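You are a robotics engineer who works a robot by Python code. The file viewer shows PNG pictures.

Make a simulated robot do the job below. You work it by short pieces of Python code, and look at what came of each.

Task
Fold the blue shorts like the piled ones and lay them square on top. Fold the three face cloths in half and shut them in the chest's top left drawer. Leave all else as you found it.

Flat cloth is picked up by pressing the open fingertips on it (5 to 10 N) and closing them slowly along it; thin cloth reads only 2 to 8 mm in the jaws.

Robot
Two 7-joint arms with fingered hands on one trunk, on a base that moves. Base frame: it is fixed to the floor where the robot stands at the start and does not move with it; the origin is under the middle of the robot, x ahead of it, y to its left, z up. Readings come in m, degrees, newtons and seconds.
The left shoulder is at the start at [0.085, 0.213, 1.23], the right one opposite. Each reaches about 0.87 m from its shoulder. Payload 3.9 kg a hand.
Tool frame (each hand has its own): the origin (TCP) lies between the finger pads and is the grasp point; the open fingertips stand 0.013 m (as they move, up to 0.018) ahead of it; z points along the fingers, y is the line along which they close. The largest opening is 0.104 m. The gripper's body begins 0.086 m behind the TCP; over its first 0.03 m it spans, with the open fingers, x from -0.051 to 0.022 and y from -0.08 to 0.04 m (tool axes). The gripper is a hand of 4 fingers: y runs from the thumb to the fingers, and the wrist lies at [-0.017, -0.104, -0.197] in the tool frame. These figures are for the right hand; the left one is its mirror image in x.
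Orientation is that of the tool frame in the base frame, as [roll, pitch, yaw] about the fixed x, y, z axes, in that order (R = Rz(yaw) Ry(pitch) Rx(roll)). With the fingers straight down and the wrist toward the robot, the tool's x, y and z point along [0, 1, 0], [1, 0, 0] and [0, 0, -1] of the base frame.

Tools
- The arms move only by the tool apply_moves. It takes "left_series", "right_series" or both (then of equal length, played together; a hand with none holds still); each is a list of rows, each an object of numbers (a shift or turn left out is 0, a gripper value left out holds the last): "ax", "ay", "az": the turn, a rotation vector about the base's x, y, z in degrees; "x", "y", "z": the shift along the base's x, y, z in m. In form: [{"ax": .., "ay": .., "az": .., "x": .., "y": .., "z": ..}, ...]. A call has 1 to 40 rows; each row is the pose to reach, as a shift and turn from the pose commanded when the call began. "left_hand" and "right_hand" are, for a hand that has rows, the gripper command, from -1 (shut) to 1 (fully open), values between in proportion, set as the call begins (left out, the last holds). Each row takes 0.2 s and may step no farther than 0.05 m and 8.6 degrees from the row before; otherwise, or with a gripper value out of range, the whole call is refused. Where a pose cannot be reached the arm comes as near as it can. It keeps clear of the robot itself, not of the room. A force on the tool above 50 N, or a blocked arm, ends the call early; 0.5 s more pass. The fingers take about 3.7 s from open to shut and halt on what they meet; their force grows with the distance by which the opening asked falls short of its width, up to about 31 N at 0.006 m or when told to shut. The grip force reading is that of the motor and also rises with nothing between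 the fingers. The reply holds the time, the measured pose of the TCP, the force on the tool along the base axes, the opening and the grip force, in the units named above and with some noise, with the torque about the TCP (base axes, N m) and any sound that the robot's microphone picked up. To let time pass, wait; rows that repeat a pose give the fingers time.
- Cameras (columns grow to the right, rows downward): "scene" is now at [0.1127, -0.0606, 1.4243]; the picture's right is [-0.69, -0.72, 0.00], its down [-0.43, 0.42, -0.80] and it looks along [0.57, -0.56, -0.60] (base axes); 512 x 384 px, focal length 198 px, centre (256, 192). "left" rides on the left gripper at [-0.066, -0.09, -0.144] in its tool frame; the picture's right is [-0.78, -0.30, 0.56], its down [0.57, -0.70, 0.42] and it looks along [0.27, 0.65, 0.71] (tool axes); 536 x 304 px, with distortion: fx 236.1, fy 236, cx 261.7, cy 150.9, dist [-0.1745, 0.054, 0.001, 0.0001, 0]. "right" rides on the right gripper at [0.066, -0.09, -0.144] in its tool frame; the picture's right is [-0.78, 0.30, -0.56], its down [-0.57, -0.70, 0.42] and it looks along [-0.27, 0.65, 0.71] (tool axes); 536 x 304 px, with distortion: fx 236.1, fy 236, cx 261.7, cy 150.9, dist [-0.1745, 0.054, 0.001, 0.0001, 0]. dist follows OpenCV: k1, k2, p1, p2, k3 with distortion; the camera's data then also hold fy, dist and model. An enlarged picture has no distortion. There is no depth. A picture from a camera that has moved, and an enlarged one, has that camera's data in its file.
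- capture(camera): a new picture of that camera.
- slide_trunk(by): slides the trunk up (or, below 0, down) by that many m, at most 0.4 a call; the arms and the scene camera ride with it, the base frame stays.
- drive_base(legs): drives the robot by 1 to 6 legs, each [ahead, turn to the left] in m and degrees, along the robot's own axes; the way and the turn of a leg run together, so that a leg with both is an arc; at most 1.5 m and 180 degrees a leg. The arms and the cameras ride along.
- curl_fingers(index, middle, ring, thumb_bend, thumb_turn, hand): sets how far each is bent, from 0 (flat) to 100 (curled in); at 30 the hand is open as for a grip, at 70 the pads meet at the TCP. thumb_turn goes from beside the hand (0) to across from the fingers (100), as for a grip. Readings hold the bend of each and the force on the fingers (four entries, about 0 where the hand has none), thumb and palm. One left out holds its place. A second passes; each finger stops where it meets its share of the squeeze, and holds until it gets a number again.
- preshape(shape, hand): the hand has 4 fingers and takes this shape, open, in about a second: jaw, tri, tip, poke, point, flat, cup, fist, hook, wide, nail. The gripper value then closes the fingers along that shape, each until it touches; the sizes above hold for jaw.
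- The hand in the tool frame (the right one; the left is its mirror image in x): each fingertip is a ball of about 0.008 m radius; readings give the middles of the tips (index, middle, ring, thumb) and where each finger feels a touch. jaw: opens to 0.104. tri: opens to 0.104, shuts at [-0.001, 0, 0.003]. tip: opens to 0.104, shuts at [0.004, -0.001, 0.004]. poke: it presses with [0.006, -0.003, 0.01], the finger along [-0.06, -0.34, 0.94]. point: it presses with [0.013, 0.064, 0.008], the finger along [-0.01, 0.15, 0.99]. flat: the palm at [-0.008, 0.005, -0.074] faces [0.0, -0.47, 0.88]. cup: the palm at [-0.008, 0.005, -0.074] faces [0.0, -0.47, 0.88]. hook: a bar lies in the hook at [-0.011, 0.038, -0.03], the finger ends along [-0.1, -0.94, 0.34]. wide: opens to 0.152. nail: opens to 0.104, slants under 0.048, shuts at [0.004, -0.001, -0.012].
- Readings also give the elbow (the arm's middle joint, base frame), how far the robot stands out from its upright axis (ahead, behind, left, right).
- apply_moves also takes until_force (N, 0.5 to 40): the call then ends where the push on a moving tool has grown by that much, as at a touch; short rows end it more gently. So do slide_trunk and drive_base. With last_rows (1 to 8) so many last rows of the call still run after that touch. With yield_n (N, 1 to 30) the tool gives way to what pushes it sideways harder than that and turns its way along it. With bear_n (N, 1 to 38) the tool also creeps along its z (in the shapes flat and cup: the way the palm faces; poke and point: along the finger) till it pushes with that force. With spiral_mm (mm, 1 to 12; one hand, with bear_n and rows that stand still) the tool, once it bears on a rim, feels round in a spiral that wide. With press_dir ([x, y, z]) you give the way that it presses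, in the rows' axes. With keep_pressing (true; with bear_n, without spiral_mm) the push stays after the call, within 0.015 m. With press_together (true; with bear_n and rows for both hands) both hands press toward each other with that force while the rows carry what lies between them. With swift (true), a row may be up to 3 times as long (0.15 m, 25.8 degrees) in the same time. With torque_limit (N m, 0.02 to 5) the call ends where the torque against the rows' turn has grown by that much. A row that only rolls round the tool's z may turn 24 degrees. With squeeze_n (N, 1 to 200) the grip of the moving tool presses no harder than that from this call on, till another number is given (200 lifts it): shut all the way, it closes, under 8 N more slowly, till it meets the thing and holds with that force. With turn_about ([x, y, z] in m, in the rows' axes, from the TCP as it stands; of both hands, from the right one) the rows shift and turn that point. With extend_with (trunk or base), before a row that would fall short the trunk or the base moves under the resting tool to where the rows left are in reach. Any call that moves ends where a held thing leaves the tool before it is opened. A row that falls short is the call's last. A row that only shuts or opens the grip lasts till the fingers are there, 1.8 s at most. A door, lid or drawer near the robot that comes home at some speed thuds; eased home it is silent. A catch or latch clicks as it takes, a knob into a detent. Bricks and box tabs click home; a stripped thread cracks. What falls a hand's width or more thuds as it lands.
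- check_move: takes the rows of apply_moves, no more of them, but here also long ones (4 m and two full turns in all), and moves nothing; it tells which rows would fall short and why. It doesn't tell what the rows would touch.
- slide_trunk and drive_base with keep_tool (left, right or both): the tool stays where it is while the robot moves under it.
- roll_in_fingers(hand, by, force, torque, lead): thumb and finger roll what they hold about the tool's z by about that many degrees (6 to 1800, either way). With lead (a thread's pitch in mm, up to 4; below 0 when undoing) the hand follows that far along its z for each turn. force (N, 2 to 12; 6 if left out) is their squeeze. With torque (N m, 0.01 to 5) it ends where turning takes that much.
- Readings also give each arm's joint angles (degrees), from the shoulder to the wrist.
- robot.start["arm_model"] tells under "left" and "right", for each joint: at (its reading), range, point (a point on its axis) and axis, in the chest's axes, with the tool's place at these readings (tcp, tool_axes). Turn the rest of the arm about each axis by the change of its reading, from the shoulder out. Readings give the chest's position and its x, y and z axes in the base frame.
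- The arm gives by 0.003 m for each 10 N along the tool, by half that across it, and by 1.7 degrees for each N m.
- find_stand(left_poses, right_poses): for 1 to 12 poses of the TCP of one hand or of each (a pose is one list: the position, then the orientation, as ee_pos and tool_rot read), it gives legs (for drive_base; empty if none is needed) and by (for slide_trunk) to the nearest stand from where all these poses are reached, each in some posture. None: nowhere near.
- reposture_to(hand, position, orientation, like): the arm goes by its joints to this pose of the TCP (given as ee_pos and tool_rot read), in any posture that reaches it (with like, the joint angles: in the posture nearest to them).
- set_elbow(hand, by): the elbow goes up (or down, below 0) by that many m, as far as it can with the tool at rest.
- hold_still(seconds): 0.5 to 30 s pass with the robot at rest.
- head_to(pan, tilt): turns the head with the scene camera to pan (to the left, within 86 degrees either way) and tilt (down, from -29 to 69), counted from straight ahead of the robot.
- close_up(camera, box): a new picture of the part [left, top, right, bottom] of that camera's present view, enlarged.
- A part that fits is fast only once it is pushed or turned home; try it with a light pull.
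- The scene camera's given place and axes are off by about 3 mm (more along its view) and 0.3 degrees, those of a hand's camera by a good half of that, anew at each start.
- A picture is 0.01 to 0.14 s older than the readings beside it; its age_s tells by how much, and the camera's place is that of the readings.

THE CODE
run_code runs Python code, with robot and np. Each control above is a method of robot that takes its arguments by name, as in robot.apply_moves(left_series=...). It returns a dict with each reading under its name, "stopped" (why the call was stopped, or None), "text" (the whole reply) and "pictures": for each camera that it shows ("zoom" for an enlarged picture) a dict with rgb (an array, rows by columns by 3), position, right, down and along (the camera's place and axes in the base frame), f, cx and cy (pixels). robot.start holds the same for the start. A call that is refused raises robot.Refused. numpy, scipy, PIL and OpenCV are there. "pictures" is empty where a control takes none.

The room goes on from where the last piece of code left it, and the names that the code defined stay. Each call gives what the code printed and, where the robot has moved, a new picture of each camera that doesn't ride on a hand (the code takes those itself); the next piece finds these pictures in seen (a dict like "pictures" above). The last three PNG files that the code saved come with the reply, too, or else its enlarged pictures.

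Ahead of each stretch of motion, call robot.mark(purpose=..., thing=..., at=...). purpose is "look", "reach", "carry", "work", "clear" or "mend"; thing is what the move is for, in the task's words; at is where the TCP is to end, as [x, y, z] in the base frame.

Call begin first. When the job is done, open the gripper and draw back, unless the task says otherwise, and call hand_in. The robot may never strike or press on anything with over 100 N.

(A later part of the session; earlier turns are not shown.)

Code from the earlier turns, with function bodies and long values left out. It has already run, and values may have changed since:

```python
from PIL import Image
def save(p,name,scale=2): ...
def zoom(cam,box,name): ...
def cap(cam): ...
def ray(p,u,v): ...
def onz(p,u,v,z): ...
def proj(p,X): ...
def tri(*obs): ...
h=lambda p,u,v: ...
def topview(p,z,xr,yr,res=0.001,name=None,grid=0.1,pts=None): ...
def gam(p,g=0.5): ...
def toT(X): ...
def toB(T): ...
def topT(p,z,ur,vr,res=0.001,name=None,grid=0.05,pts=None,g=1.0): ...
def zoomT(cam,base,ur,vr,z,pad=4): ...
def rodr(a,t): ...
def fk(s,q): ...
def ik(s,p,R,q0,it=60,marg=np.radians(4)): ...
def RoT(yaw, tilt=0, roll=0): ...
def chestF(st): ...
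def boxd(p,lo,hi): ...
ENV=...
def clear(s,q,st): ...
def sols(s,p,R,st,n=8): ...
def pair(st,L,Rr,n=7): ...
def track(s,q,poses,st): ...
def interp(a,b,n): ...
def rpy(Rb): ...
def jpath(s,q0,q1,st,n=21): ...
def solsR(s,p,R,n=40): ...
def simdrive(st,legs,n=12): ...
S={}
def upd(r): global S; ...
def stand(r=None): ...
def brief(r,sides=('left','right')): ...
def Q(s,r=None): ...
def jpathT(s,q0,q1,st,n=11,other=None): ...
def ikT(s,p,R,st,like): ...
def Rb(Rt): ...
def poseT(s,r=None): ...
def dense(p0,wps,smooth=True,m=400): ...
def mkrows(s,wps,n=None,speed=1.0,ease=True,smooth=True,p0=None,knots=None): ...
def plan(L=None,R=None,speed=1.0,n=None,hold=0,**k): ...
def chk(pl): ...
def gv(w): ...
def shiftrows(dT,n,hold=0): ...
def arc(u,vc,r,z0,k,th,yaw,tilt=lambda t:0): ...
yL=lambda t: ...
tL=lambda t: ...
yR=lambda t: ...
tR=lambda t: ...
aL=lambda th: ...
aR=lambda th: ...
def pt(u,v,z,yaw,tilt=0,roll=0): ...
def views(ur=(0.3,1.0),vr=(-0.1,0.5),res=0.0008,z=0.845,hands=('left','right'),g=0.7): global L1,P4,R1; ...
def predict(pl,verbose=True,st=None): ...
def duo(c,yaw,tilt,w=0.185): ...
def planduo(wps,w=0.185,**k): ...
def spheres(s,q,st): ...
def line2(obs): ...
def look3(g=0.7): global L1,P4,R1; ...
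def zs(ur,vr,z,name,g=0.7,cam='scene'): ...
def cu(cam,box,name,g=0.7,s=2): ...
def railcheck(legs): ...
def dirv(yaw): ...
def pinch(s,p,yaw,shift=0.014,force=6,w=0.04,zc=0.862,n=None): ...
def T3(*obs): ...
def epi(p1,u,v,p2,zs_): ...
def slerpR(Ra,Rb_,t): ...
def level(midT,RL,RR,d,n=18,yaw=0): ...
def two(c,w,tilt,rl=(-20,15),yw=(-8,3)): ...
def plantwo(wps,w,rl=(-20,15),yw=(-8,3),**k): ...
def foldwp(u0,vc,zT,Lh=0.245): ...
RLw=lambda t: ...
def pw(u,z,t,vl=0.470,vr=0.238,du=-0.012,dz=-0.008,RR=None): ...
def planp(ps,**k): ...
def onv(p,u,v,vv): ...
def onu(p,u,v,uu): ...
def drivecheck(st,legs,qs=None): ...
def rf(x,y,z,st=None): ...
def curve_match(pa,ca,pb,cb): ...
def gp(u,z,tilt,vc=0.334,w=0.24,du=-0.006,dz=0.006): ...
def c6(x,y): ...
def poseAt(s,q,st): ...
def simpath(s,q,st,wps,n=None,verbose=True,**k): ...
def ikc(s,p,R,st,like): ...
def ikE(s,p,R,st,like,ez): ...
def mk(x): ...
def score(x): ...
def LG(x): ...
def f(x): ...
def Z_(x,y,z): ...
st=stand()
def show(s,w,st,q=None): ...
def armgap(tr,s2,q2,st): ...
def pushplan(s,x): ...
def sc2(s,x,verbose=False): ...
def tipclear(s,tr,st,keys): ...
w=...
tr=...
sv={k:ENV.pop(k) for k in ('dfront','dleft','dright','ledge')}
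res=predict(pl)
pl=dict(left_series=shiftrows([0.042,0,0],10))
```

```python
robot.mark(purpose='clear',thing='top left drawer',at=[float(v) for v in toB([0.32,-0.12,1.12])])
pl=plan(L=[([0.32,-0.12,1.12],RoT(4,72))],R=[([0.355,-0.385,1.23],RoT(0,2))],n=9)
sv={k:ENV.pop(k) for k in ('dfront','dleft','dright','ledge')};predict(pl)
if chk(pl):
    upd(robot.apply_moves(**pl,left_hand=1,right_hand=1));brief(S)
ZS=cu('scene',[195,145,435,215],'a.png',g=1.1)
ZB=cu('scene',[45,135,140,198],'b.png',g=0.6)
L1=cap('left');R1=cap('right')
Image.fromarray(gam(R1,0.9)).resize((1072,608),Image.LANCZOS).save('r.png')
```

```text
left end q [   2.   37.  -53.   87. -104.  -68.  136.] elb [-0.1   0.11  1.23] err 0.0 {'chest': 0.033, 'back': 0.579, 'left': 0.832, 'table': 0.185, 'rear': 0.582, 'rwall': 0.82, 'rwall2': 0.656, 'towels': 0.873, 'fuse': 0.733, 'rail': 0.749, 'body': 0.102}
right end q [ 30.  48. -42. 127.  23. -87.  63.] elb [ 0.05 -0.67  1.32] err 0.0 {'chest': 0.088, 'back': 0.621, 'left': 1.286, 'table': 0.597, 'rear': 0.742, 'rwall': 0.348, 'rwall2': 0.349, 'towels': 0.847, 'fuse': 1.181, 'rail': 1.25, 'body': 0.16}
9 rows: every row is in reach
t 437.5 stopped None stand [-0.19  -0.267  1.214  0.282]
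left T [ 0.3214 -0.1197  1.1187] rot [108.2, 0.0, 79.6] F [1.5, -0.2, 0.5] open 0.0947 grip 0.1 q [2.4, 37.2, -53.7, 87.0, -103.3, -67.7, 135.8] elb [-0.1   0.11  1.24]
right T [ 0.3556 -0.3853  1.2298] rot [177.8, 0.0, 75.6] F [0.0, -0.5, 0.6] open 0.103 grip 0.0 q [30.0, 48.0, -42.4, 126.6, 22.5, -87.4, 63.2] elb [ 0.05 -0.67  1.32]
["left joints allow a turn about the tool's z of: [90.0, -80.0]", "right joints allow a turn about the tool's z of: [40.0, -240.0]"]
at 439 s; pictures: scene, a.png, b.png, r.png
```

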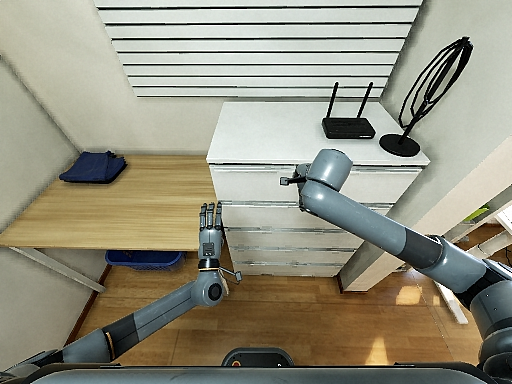

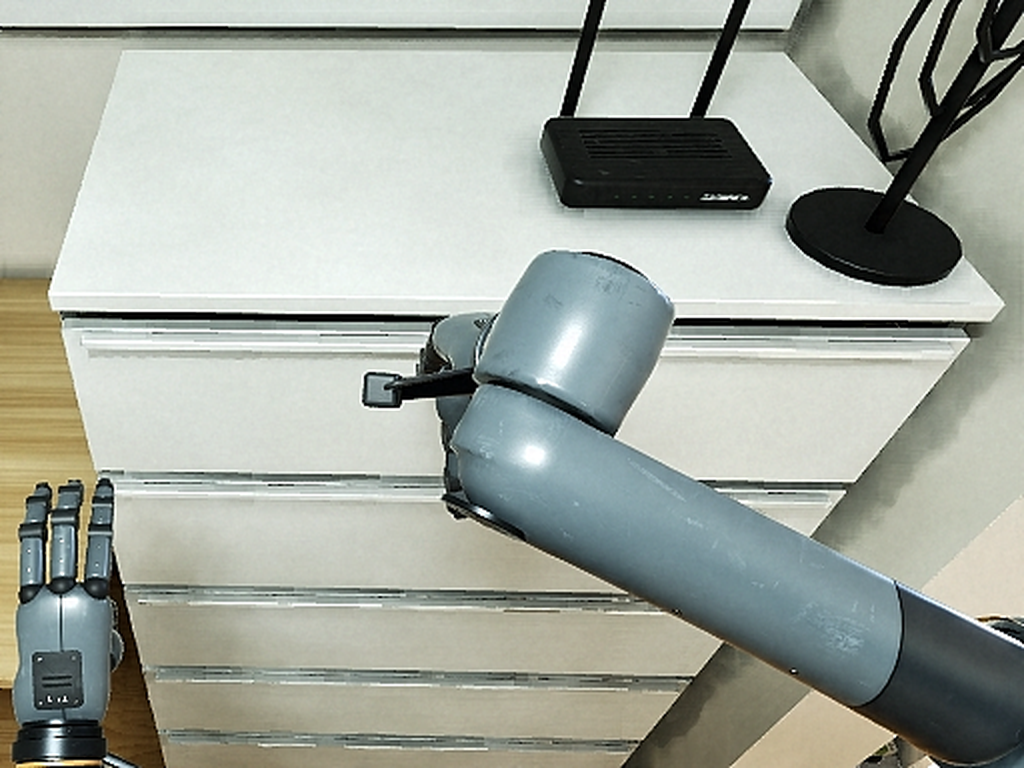

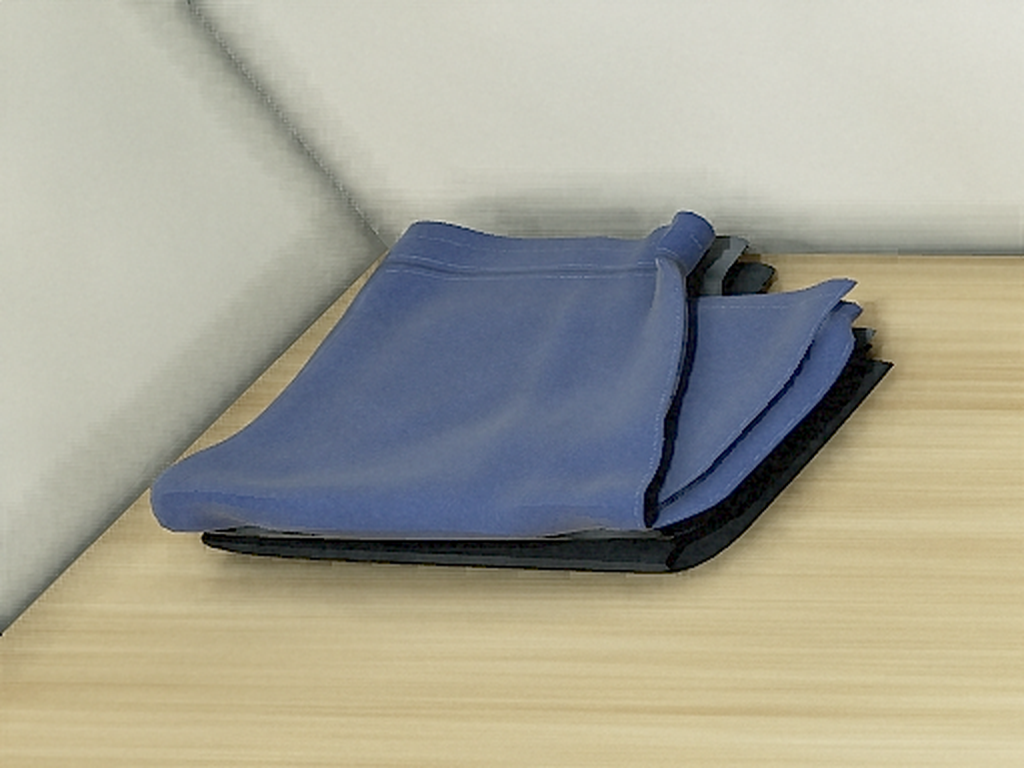

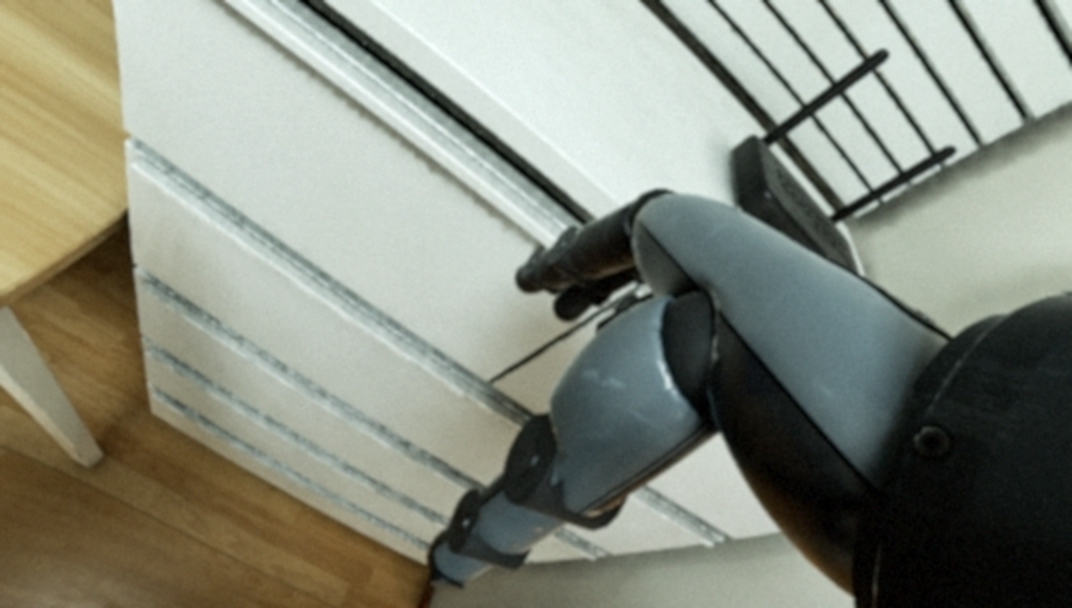

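```python
ZA=cu('scene',[203,155,243,185],'a.png',g=1.3)
ZB=cu('scene',[390,157,430,187],'b.png',g=1.3)
for Zz,vv in ((ZA,-0.10),(ZB,-0.85)):
    print([ (proj(Zz,toB([u,vv,z]))[0]*2).round().tolist() for u,z in ((0.5135,1.2335),(0.5135,1.2154),(0.5135,1.1937),(0.501,1.1895),(0.501,1.1815))])
```

```text
[[296.0, 84.0], [315.0, 183.0], [337.0, 297.0], [328.0, 374.0], [336.0, 414.0]]
[[814.0, 104.0], [736.0, 203.0], [646.0, 317.0], [673.0, 396.0], [640.0, 436.0]]
at 442 s; pictures: a.png, b.png
```

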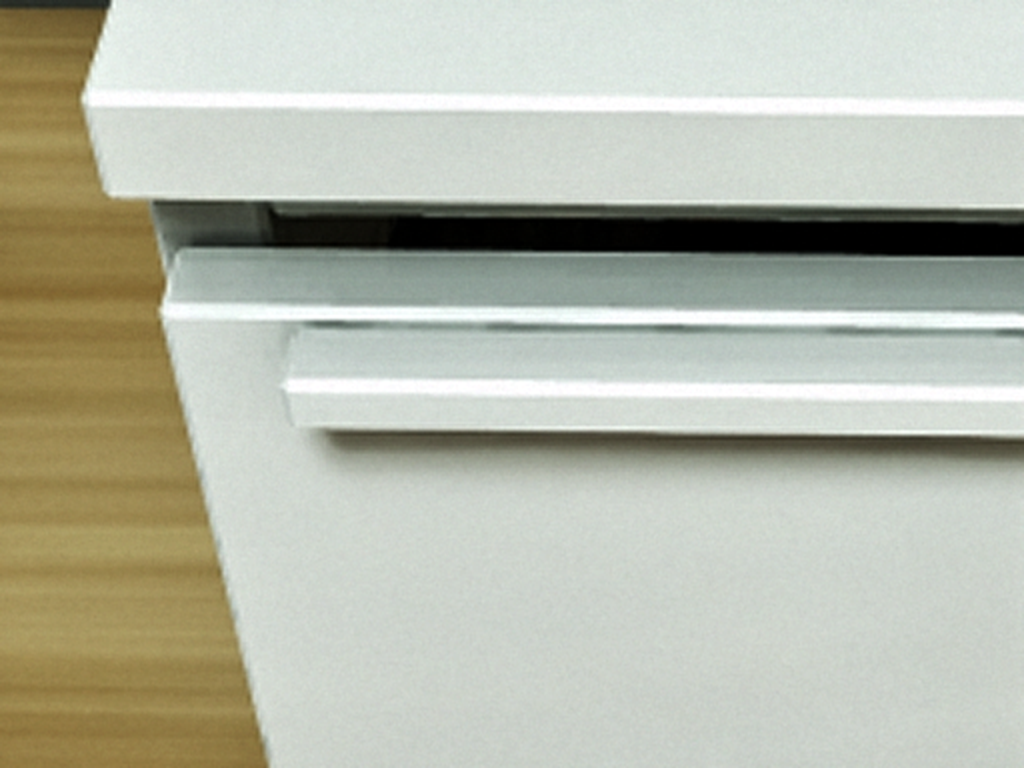

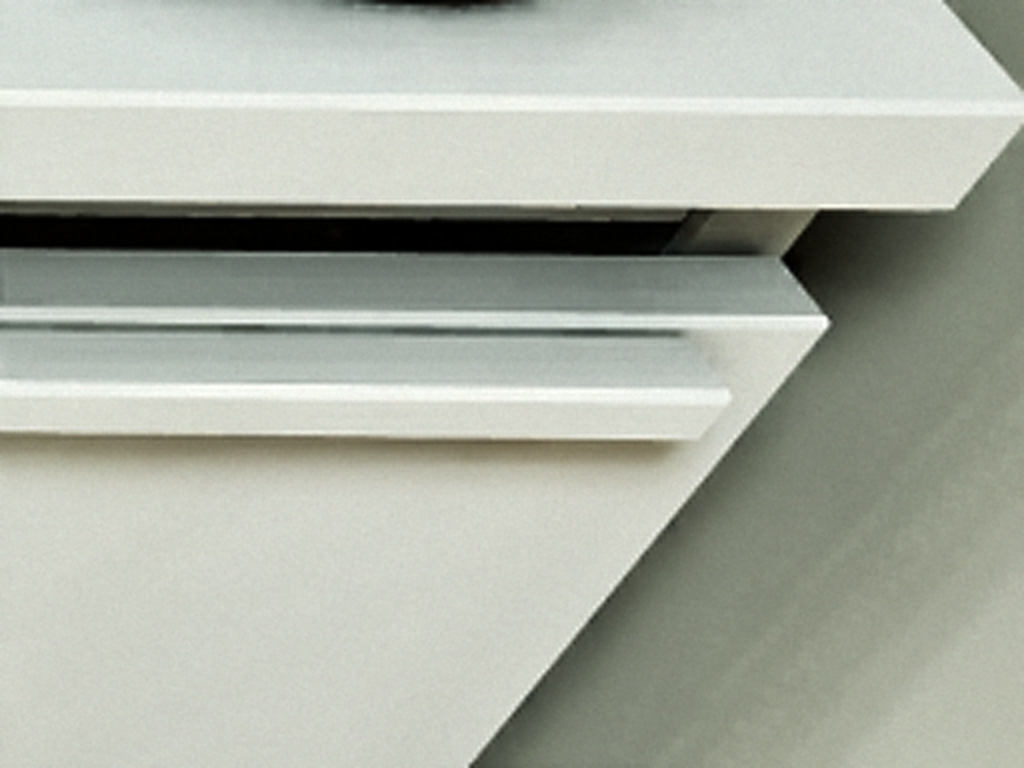

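Request:
hand_in()

```text
Handed in.
```

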